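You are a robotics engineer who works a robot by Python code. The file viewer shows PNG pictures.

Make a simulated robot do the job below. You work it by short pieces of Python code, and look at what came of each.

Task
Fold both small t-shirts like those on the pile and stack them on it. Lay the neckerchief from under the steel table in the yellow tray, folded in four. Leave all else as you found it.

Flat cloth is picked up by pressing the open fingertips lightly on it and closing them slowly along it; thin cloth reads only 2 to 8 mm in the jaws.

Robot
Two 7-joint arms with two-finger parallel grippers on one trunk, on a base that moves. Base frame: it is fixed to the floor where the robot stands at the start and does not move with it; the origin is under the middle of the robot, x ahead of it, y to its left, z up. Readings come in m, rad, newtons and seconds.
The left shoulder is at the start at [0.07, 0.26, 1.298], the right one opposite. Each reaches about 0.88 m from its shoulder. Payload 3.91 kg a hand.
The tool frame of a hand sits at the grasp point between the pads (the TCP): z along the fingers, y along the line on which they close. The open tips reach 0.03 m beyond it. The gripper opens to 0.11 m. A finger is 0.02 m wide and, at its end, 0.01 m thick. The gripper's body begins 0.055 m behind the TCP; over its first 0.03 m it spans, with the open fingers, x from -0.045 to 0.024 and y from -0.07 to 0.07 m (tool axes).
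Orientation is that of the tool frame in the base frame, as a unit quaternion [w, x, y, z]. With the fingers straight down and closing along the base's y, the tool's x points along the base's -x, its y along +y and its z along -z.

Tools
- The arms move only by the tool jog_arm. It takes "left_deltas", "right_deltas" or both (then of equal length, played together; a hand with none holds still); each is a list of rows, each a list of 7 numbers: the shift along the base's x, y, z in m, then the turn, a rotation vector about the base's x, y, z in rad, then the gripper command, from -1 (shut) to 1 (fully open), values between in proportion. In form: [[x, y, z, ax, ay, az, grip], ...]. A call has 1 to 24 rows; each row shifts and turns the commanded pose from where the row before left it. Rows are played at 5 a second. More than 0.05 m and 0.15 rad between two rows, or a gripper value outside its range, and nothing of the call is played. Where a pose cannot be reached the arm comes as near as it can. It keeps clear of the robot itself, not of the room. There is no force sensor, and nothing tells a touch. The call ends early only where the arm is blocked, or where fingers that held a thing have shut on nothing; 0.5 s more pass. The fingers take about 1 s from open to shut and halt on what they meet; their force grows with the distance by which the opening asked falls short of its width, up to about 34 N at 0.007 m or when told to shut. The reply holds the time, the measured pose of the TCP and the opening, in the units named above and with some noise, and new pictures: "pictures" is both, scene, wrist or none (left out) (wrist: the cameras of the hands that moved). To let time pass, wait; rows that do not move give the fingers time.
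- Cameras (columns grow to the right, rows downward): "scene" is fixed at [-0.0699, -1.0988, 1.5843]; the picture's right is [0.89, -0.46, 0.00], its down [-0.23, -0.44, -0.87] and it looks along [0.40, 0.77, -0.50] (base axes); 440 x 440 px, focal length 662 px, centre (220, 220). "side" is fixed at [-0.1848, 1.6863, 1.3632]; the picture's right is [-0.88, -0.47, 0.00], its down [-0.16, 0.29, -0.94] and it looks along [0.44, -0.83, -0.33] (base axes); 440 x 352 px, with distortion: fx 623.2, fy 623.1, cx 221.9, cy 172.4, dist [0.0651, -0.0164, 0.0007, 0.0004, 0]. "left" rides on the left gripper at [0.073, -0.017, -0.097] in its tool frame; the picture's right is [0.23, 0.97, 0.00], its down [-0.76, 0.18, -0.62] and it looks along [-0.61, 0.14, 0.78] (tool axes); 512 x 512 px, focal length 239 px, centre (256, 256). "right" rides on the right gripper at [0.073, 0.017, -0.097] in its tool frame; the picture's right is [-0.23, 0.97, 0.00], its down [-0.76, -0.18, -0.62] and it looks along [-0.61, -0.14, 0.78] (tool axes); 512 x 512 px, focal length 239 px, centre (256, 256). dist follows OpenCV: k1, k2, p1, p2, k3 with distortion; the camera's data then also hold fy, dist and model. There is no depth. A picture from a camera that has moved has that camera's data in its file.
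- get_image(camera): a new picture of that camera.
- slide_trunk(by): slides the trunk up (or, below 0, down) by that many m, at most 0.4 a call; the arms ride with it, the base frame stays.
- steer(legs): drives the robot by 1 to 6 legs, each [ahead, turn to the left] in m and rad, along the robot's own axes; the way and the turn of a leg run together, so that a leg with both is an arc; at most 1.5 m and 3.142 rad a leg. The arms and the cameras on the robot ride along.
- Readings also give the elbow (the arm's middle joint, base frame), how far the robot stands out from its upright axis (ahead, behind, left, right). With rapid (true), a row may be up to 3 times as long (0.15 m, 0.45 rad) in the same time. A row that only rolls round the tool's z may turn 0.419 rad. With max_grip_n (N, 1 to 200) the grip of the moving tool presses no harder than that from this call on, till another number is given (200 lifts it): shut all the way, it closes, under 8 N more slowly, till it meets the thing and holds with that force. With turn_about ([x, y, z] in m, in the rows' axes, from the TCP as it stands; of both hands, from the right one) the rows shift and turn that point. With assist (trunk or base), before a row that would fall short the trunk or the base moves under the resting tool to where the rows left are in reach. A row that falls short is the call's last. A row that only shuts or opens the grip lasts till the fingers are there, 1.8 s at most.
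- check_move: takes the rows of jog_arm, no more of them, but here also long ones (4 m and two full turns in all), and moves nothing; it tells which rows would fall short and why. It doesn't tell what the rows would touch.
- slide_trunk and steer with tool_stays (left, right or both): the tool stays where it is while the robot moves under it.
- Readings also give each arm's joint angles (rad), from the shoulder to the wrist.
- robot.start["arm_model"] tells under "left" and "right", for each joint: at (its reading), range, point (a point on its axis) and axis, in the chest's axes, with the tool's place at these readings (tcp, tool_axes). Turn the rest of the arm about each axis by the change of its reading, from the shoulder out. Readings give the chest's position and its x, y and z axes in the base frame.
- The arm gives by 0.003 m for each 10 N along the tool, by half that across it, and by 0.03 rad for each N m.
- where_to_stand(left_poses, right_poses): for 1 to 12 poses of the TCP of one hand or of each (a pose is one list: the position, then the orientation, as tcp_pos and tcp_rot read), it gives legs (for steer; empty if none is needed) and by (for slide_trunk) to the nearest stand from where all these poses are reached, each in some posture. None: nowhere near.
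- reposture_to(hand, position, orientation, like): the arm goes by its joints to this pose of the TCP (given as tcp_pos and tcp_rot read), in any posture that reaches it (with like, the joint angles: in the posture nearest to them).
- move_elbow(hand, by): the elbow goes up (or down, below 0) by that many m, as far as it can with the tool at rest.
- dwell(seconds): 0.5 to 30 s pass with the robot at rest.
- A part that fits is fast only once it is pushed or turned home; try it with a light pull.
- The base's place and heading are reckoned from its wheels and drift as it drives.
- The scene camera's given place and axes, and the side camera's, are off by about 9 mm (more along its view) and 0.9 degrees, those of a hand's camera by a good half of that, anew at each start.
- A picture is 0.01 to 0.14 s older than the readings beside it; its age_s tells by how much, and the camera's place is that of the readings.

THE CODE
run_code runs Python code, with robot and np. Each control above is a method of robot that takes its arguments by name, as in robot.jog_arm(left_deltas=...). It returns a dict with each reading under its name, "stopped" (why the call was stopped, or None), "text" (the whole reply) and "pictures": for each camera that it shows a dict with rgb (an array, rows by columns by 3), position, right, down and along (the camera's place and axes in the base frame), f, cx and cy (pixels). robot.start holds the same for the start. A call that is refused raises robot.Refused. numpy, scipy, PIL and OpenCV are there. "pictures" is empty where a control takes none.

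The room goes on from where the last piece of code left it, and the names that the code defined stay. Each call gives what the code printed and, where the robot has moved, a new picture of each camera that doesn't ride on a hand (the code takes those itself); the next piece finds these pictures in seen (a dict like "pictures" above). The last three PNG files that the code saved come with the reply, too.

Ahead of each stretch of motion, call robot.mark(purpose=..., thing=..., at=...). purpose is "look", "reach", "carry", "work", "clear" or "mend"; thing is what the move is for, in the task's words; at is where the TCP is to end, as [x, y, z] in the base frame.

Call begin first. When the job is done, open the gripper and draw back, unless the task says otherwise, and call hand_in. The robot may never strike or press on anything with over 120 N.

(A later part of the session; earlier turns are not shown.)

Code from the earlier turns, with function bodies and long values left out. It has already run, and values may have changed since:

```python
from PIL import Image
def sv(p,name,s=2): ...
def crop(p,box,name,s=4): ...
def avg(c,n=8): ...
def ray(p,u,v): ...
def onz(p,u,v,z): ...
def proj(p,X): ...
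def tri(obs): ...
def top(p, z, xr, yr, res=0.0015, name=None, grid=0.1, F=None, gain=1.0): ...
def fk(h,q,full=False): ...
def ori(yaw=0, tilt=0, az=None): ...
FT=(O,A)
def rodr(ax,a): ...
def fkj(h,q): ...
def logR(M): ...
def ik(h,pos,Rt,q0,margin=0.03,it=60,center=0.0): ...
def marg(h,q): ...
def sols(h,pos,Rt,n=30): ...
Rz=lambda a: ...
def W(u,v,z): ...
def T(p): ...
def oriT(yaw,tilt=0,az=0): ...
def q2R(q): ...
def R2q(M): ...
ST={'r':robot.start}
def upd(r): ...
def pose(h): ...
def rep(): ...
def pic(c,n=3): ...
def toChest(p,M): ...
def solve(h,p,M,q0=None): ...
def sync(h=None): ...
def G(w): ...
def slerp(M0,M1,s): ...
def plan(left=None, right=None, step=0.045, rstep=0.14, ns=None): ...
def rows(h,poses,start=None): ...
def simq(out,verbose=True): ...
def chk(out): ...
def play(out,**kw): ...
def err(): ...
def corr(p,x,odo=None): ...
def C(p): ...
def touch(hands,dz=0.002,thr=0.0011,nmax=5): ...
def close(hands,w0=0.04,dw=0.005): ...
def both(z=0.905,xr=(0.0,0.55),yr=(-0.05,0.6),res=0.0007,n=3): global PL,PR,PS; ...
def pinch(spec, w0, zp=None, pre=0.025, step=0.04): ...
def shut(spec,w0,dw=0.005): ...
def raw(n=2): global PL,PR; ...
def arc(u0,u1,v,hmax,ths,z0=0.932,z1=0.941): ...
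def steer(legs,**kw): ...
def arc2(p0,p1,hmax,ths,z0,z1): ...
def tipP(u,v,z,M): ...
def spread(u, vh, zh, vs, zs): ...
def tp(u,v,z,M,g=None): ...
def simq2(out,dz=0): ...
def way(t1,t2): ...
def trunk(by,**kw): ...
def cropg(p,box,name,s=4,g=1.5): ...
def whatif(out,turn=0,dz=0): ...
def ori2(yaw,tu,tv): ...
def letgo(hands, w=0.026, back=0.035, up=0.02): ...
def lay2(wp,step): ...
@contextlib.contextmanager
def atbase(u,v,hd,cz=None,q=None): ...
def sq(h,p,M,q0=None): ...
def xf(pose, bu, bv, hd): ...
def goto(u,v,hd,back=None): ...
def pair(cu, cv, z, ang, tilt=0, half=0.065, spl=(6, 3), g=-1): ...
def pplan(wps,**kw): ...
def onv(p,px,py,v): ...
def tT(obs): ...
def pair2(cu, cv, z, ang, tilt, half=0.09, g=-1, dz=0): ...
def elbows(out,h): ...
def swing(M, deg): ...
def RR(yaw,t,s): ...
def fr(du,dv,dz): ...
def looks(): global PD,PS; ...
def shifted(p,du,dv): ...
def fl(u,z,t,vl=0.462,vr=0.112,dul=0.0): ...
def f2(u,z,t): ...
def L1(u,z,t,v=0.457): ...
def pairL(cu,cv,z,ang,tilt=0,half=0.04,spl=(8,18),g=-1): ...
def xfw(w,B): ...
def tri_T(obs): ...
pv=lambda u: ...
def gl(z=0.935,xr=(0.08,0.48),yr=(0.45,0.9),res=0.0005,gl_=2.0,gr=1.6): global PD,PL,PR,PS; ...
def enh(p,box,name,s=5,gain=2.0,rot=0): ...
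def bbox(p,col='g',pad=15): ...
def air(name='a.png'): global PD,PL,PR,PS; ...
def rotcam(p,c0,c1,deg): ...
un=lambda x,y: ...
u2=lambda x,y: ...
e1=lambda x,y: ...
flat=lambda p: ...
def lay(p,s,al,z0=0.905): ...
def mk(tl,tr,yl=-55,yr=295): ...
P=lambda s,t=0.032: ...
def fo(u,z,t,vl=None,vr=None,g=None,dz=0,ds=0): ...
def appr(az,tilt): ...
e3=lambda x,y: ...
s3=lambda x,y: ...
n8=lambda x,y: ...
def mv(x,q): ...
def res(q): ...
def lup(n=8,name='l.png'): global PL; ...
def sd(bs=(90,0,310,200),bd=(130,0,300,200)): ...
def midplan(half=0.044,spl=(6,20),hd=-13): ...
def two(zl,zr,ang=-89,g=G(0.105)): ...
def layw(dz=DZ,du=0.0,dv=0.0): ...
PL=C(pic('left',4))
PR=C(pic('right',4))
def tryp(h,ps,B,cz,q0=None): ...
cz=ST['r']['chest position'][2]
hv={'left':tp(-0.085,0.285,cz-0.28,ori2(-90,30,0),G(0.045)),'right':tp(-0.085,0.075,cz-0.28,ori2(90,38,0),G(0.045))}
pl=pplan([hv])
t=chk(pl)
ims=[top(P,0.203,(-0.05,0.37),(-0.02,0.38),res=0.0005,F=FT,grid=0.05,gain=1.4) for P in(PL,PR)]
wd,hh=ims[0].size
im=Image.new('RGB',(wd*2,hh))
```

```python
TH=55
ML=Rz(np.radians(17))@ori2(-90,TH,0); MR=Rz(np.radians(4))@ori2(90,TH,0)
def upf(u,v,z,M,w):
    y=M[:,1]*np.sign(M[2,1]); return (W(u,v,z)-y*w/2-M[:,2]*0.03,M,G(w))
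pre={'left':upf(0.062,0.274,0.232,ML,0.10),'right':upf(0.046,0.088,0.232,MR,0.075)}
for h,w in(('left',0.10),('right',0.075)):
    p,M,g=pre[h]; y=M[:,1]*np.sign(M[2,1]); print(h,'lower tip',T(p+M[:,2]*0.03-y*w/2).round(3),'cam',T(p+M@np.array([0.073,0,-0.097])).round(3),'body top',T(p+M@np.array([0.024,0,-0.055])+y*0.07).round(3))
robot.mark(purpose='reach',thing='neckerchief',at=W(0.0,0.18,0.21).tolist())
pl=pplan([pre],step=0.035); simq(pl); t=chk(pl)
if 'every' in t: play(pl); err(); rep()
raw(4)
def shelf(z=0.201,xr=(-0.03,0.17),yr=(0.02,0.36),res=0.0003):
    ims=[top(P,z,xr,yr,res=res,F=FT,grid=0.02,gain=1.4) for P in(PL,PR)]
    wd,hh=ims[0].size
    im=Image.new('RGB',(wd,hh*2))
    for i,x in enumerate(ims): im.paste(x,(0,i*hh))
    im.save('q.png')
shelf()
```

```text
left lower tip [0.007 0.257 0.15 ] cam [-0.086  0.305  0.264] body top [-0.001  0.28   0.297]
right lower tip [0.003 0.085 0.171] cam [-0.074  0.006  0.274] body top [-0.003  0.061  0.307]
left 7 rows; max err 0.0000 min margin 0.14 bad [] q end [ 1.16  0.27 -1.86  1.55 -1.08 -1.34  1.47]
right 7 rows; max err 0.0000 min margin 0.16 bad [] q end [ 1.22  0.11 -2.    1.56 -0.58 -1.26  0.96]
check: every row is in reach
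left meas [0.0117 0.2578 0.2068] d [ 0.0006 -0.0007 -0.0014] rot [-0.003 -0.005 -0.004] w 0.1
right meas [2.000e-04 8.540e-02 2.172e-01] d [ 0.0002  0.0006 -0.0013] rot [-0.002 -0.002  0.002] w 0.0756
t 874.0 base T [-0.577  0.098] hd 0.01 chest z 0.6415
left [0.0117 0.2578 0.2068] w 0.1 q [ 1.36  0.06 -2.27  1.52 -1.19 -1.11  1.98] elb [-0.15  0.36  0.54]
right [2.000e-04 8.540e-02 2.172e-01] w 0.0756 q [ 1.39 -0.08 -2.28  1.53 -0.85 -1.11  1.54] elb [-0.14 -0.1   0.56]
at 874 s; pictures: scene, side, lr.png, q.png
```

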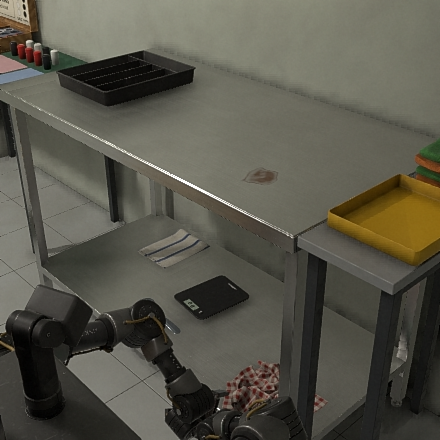

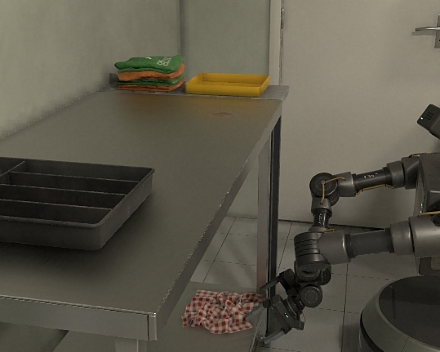

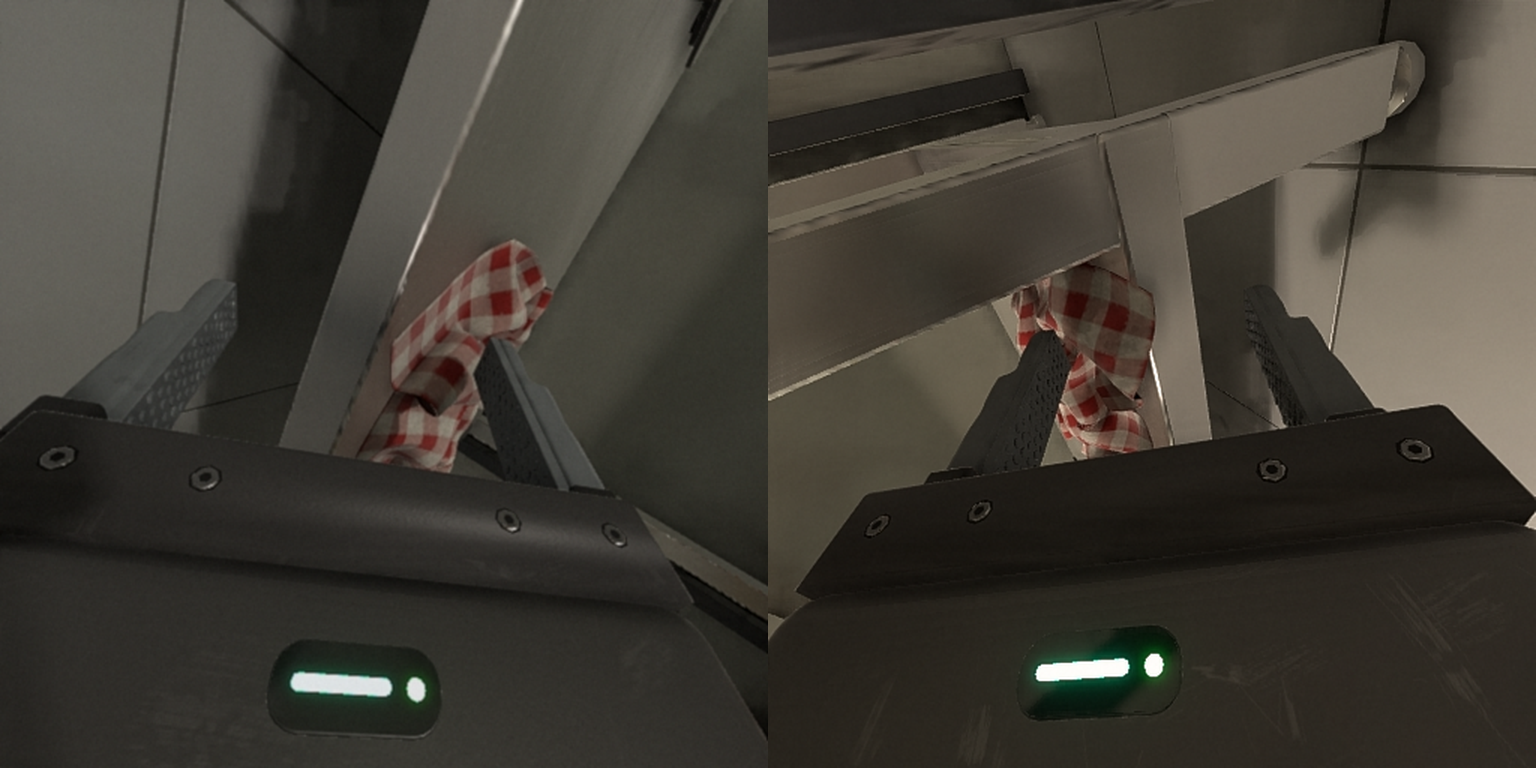

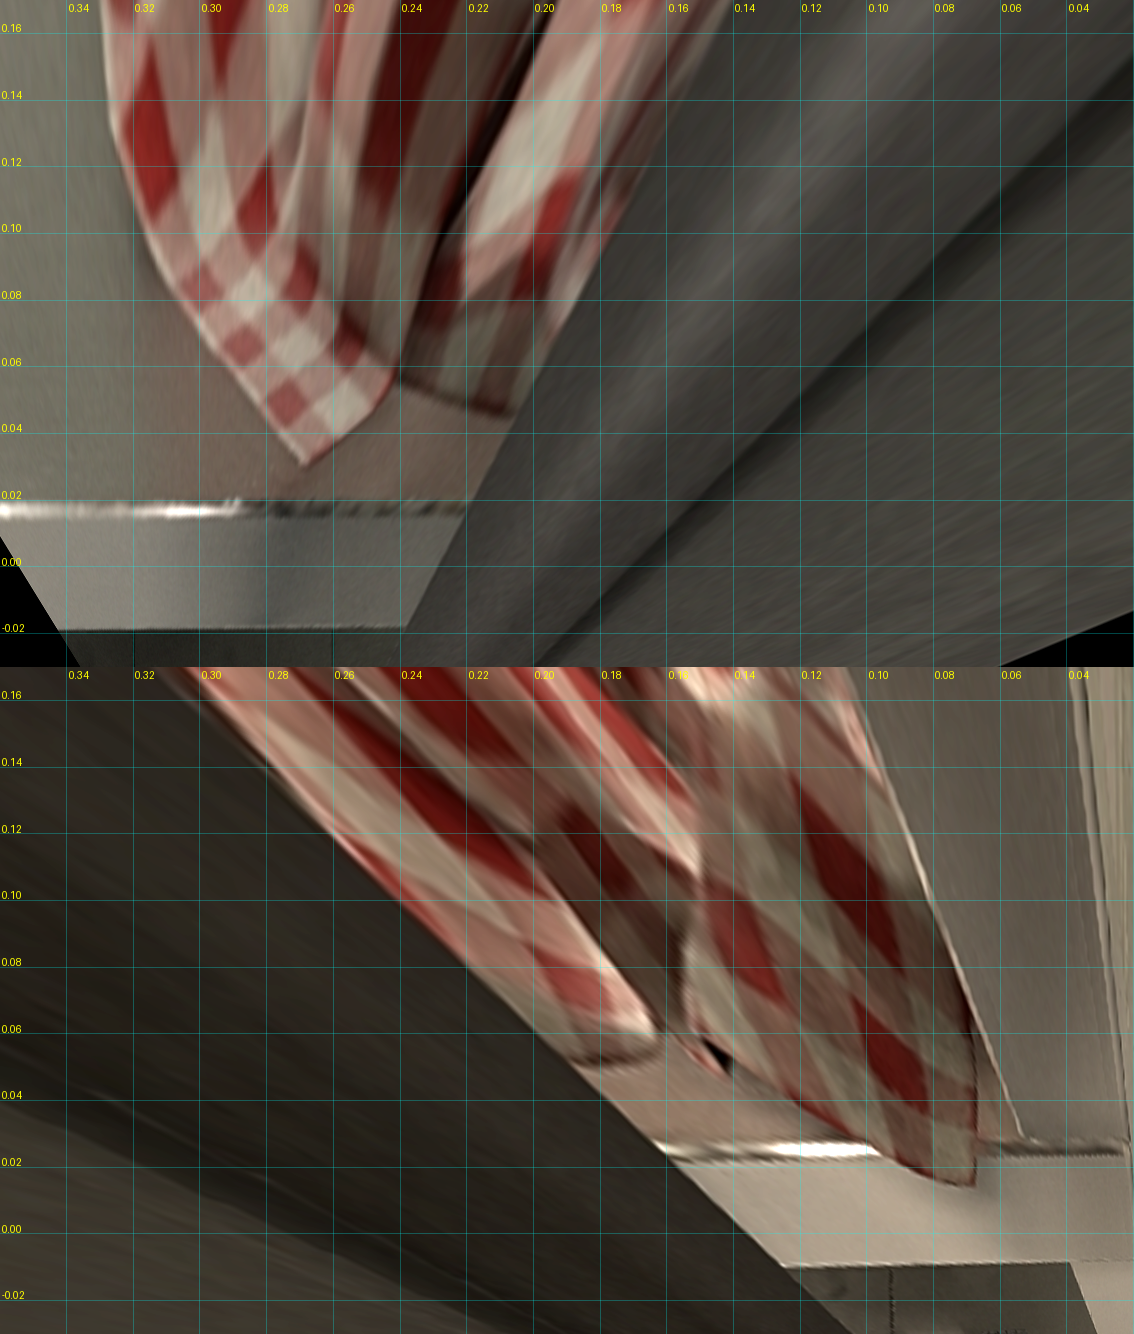

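```python
def both_up(zl,zr,ul=0.075,ur=0.056,vl=0.277,vr=0.086,wl=0.10,wr=0.075): return {'left':upf(ul,vl,zl,ML,wl),'right':upf(ur,vr,zr,MR,wr)}
pl=pplan([both_up(0.212,0.212),both_up(0.2,0.2),both_up(0.1975,0.1975),both_up(0.1975,0.1975)],step=[0.015,0.006,0.003,1])
t=chk(pl)
if 'every' in t: play(pl); err()
raw(3)
```

```text
check: every row is in reach
left meas [0.0256 0.2611 0.1757] d [ 0.0015 -0.0004  0.002 ] rot [ 0.009 -0.017 -0.001] w 0.1011
right meas [0.0105 0.0832 0.1861] d [0.0005 0.0004 0.0021] rot [ 0.004 -0.014  0.   ] w 0.0762
at 876 s; pictures: scene, side, lr.png
```

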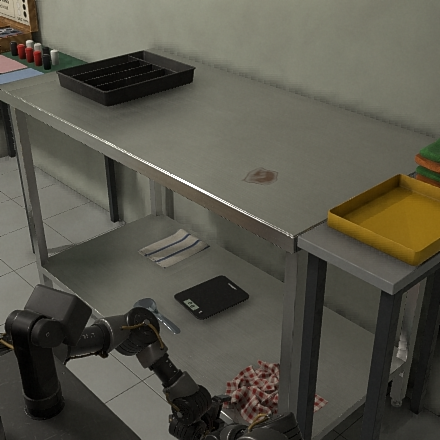

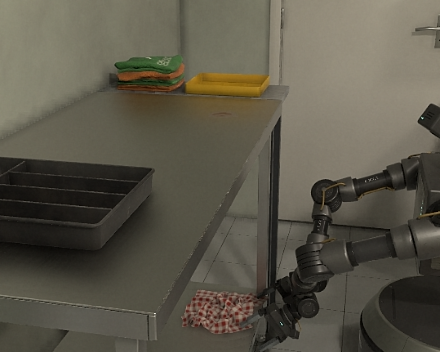

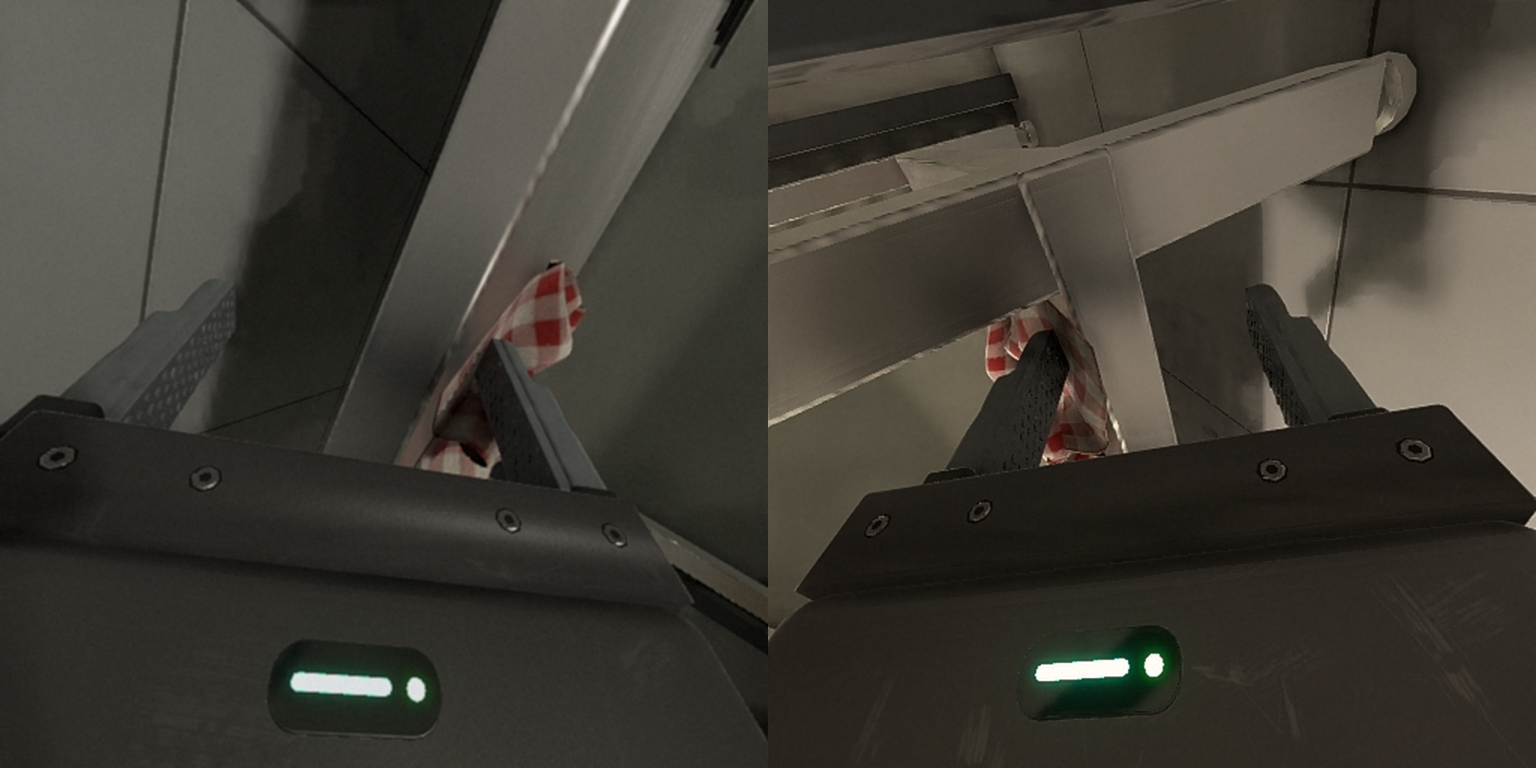

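```python
robot.mark(purpose='work',thing='neckerchief',at=W(-0.015,0.17,0.18).tolist())
pl=pplan([both_up(0.1985,0.1985,0.036,0.035,0.267,0.085)],step=0.006)
t=chk(pl)
if 'every' in t: play(pl); err()
raw(3)
enh(PL,(200,130,400,320),'l.png',5); enh(PR,(120,140,320,330),'r.png',5)
```

```text
check: every row is in reach
left meas [-0.0125  0.2512  0.1757] d [ 0.0025 -0.0002  0.001 ] rot [ 0.007 -0.017 -0.002] w 0.1014
right meas [-0.0104  0.0825  0.1862] d [0.0006 0.0007 0.0012] rot [ 0.001 -0.015  0.001] w 0.0762
at 877 s; pictures: scene, side, lr.png, l.png, r.png
```

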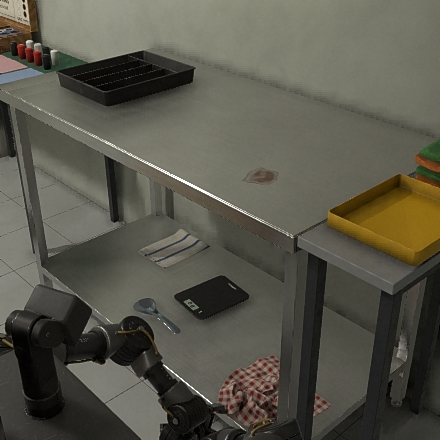

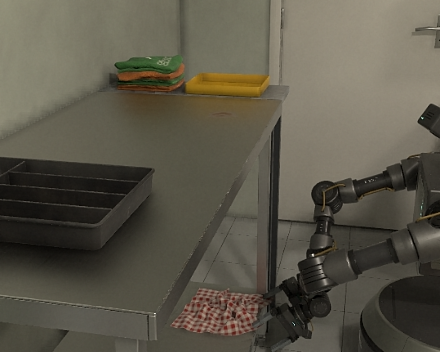

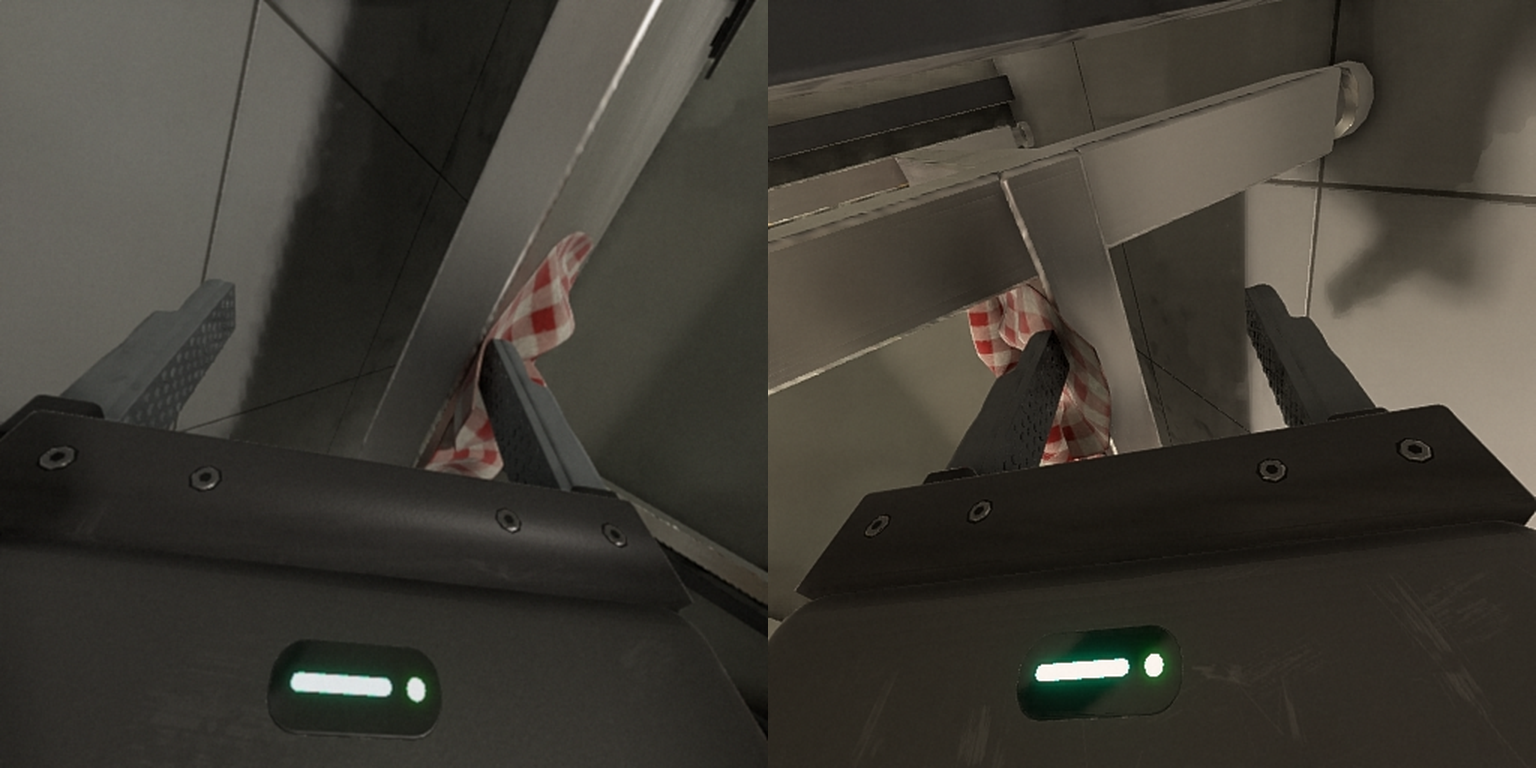

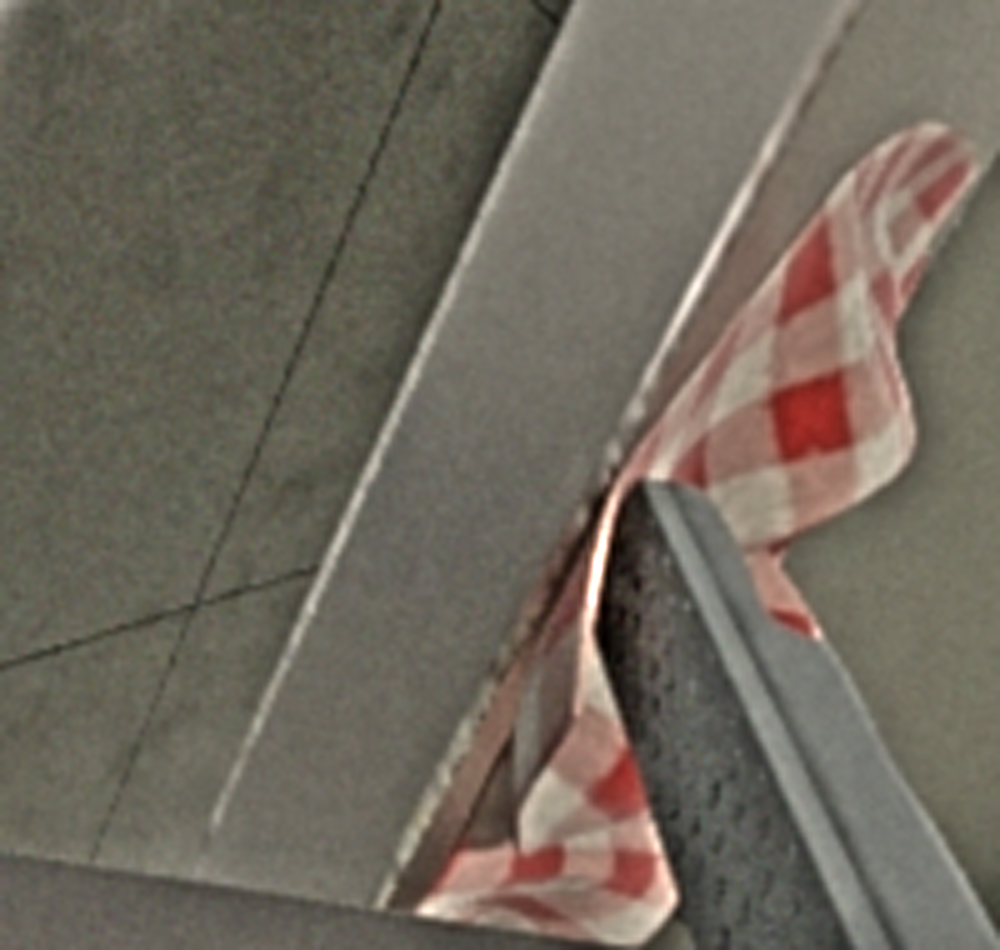

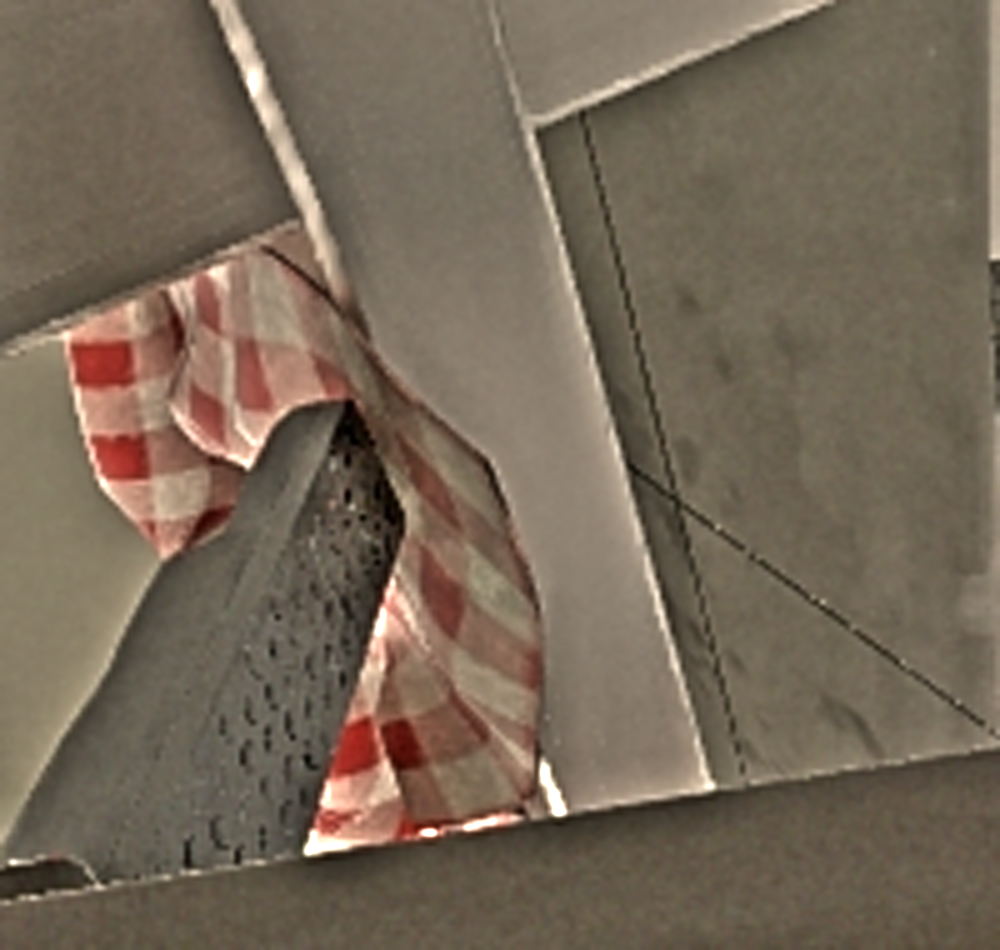

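```python
seq=[both_up(0.2,0.2,0.027,0.028,0.265,0.085)]
for f in(0.8,0.6,0.45,0.3,0.2):
    seq.append(both_up(0.204,0.204,0.025,0.027,0.264,0.085,0.10*f,max(0.075*f,0.018)))
seq.append(both_up(0.205,0.205,0.025,0.027,0.264,0.085,0.012,0.012))
seq.append(both_up(0.206,0.206,0.025,0.027,0.264,0.085,0.0,0.0))
pl=pplan(seq,step=[0.004]+[0.02]*7,ns=[0,1,1,1,1,1,1,2])
t=chk(pl)
if 'every' in t: play(pl); err()
raw(3)
enh(PL,(150,130,350,320),'l.png',5); enh(PR,(150,140,350,330),'r.png',5)
```

```text
check: every row is in reach
left meas [0.0022 0.2569 0.2207] d [ 0.0007  0.0001 -0.0025] rot [-0.002  0.003  0.001] w 0.0
right meas [0.0019 0.0845 0.2219] d [-0.0006  0.0012 -0.0013] rot [-0.002 -0.001  0.004] w 0.0
at 880 s; pictures: scene, side, lr.png, l.png, r.png
```

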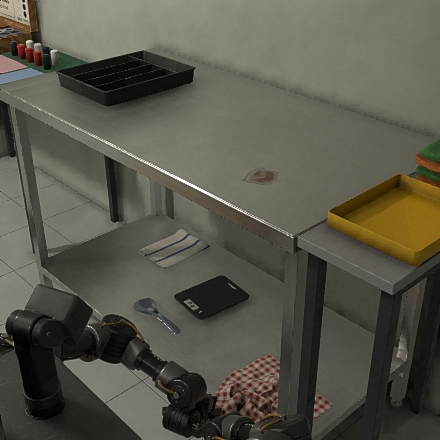

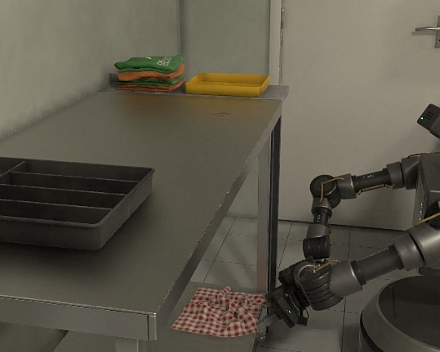

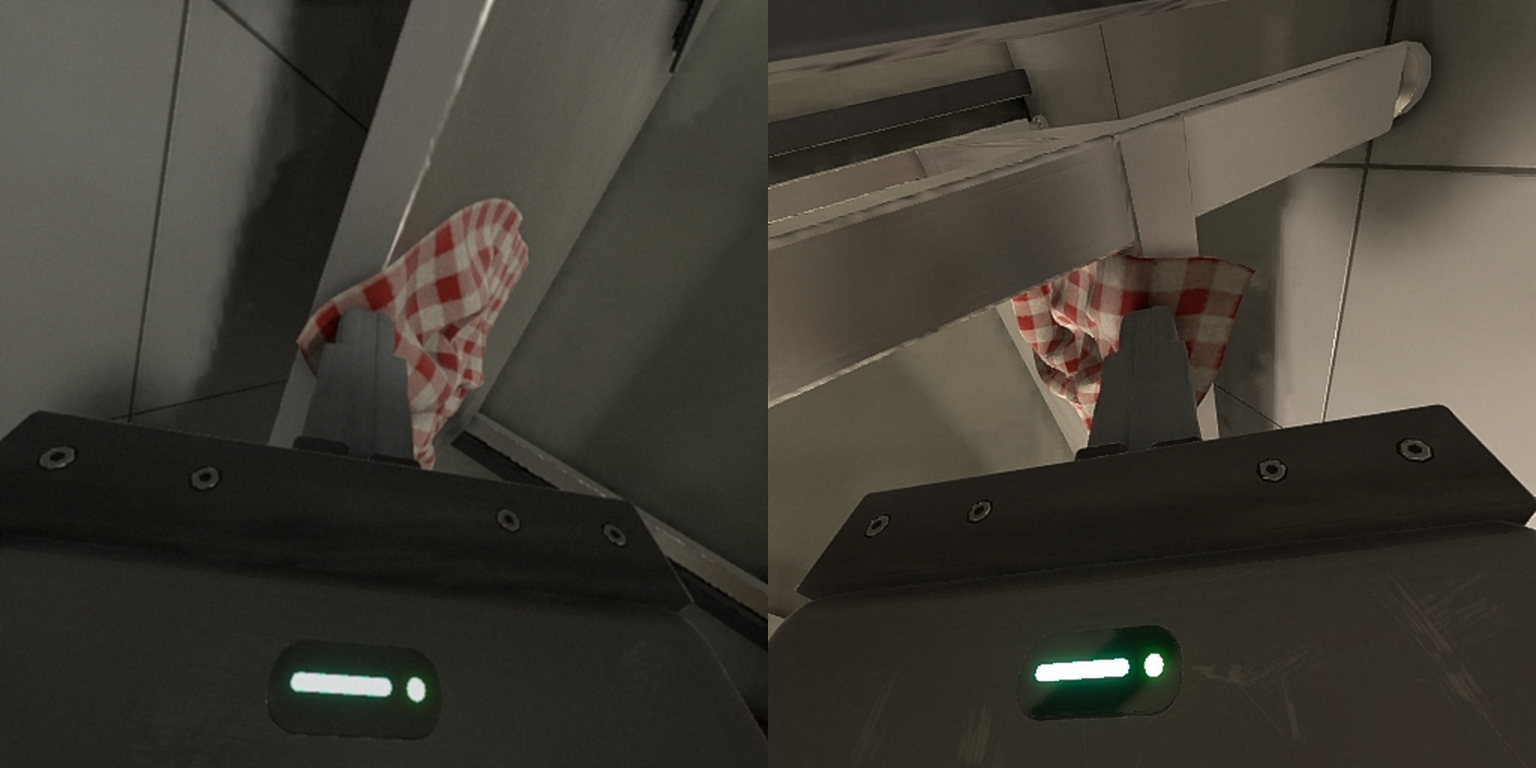

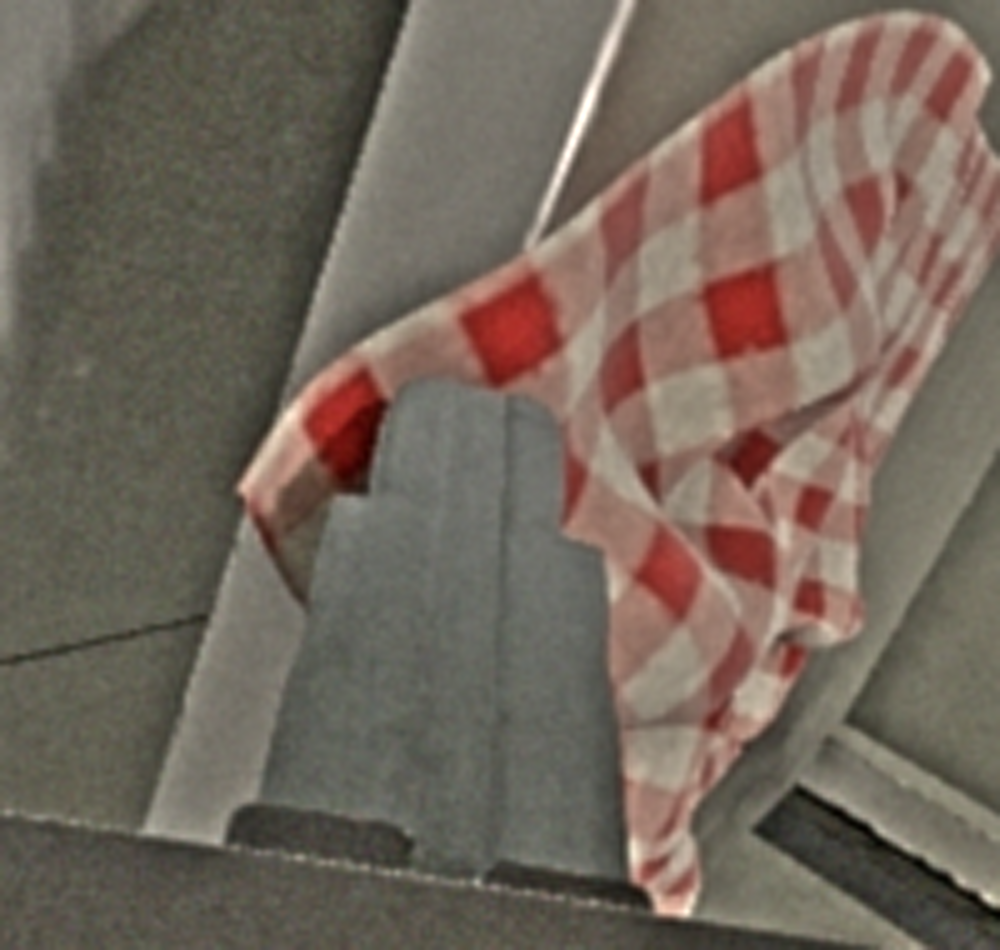

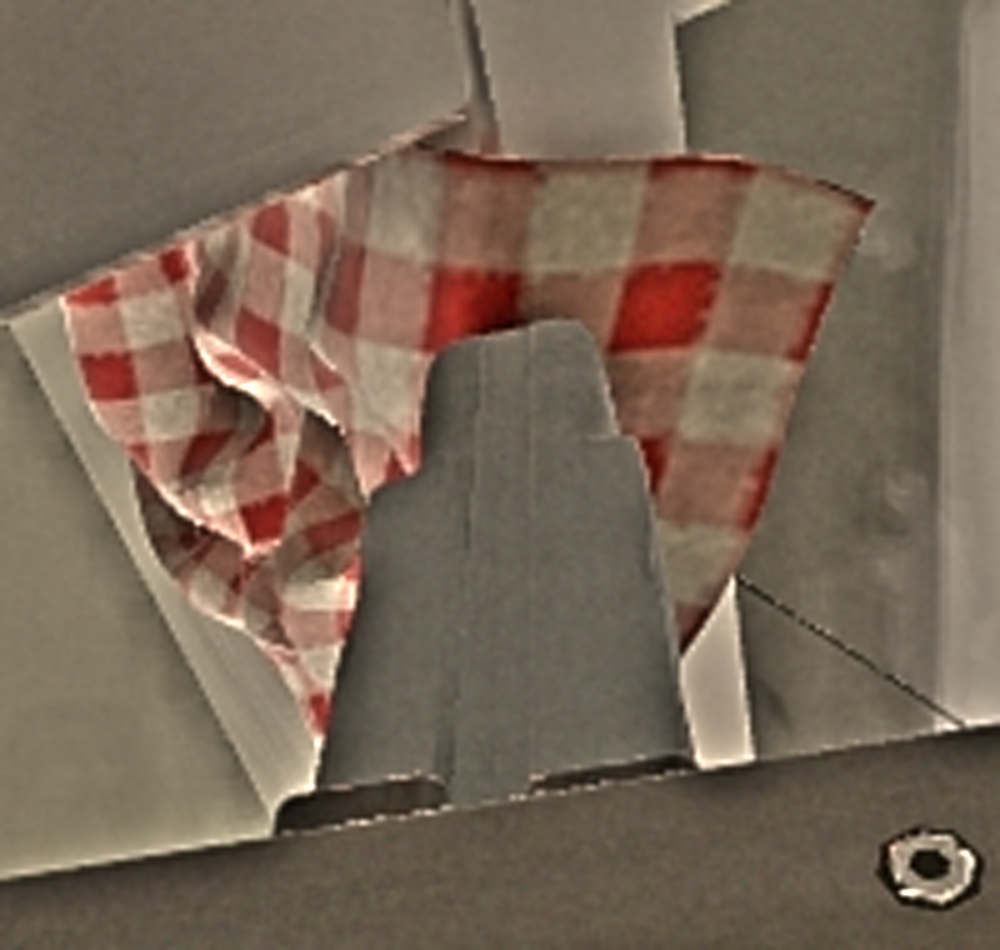

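```python
PL1,PR1=PL,PR
def raypts(P,px,py,vs):
    o,d=ray(P,px,py); o=T(o); d=T(d+W(0,0,0)); 
    return [(o+d*(v-o[1])/d[1]).round(4).tolist() for v in vs]
print('R corner',raypts(PR,150+875/5,140+205/5,[0.06,0.064,0.068,0.072,0.076]))
print('R edge 2sq',raypts(PR,150+650/5,140+158/5,[0.064,0.068,0.072]))
print('R edge 4sq',raypts(PR,150+440/5,140+152/5,[0.064,0.068,0.072]))
print('R near edge 4sq',raypts(PR,150+755/5,140+525/5,[0.11,0.12,0.13]))
print('L corner',raypts(PL,150+240/5,130+492/5,[0.245,0.25,0.255,0.26,0.265]))
print('L edge 2sq',raypts(PL,150+360/5,130+355/5,[0.26,0.265,0.27,0.275,0.28]))
print('L edge 4sq',raypts(PL,150+530/5,130+250/5,[0.28,0.285,0.29,0.295]))
PD=C(pic('side',8)); enh(PD,(160,265,330,352),'d.png',8)
PS=C(pic('scene',8)); enh(PS,(190,340,350,440),'s.png',8)
```

```text
R corner [[-0.0113, 0.06, 0.1847], [-0.0057, 0.064, 0.1786], [-0.0002, 0.068, 0.1725], [0.0054, 0.072, 0.1664], [0.0109, 0.076, 0.1603]]
R edge 2sq [[0.023, 0.064, 0.1833], [0.0306, 0.068, 0.1775], [0.0383, 0.072, 0.1718]]
R edge 4sq [[0.0482, 0.064, 0.1961], [0.0576, 0.068, 0.1913], [0.067, 0.072, 0.1864]]
R near edge 4sq [[0.0093, 0.11, 0.1839], [0.0184, 0.12, 0.1761], [0.0274, 0.13, 0.1682]]
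L corner [[0.0235, 0.245, 0.1708], [0.0127, 0.25, 0.1791], [0.0019, 0.255, 0.1874], [-0.0089, 0.26, 0.1957], [-0.0197, 0.265, 0.204]]
L edge 2sq [[0.0601, 0.26, 0.1567], [0.0411, 0.265, 0.1696], [0.0222, 0.27, 0.1825], [0.0032, 0.275, 0.1954], [-0.0158, 0.28, 0.2083]]
L edge 4sq [[0.1234, 0.28, 0.1441], [0.0733, 0.285, 0.1713], [0.0232, 0.29, 0.1986], [-0.0269, 0.295, 0.2259]]
at 880 s; pictures: d.png, s.png
```

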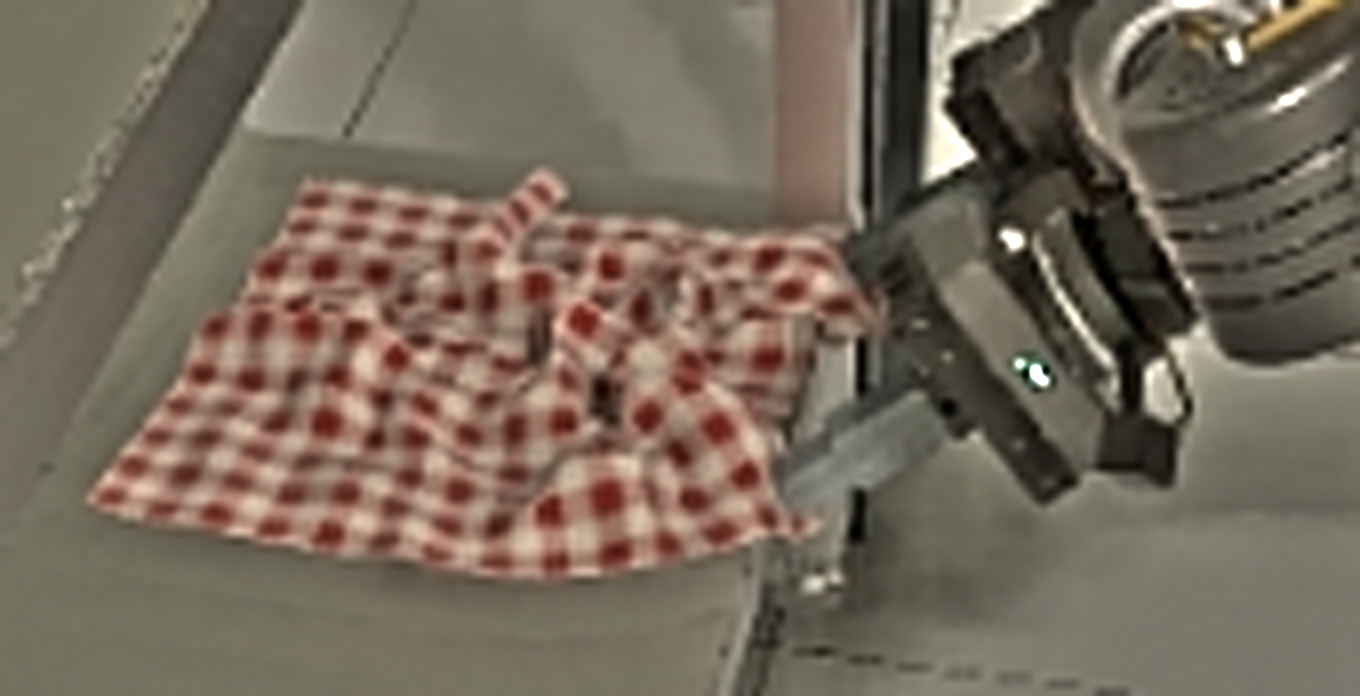

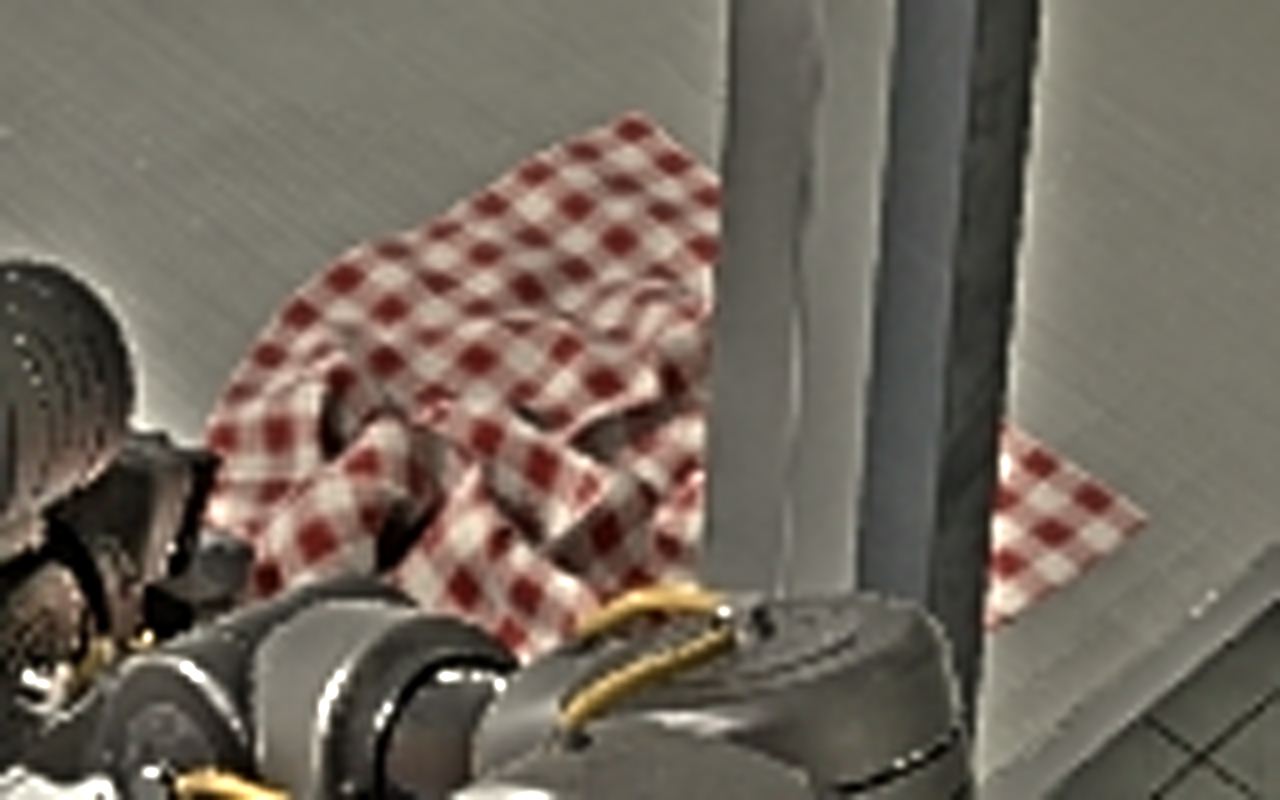

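```python
robot.mark(purpose='mend',thing='neckerchief',at=W(-0.05,0.167,0.19).tolist())
def hp(h,u,v,z,th,w,az=None):
    az={'left':10,'right':0}[h] if az is None else az
    return tp(u,v,z,Rz(np.radians(az))@ori2(-90 if h=='left' else 90,th,0),G(w))
for th in(85,80,75):
    wps=[{'left':hp('left',0.0,0.258,0.215,63,0.01,15),'right':hp('right',-0.003,0.082,0.215,63,0.01,3)},
     {'left':hp('left',-0.018,0.254,0.19,th,0.05),'right':hp('right',-0.022,0.076,0.187,th,0.05)}]
    pl=pplan(wps,step=0.015); simq(pl); t=chk(pl)
    if 'every' in t: break
print(th)
if 'every' in t: play(pl); err(); rep()
raw(3)
enh(PL,(150,130,350,320),'l.png',5); enh(PR,(150,140,350,330),'r.png',5)
```

```text
left 7 rows; max err 0.0000 min margin 0.08 bad [] q end [ 1.07  0.12 -2.29  1.5  -0.83 -1.93  1.64]
right 7 rows; max err 0.0000 min margin 0.19 bad [] q end [ 1.08 -0.14 -2.37  1.35 -0.8  -1.82  1.6 ]
check: every row is in reach
85
left meas [-0.0464  0.2487  0.1903] d [ 0.0011 -0.0001 -0.0023] rot [-0.005 -0.    -0.003] w 0.0498
right meas [-0.0523  0.077   0.1882] d [-0.0005  0.001  -0.0014] rot [-0.    -0.     0.005] w 0.0501
t 882.0 base T [-0.577  0.098] hd 0.01 chest z 0.6421
left [-0.0464  0.2487  0.1903] w 0.0498 q [ 1.01  0.13 -2.17  1.44 -1.11 -1.96  1.82] elb [-0.2   0.38  0.43]
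right [-0.0523  0.077   0.1882] w 0.0501 q [ 1.09 -0.15 -2.41  1.36 -0.72 -1.81  1.54] elb [-0.19 -0.08  0.45]
at 882 s; pictures: scene, side, lr.png, l.png, r.png
```

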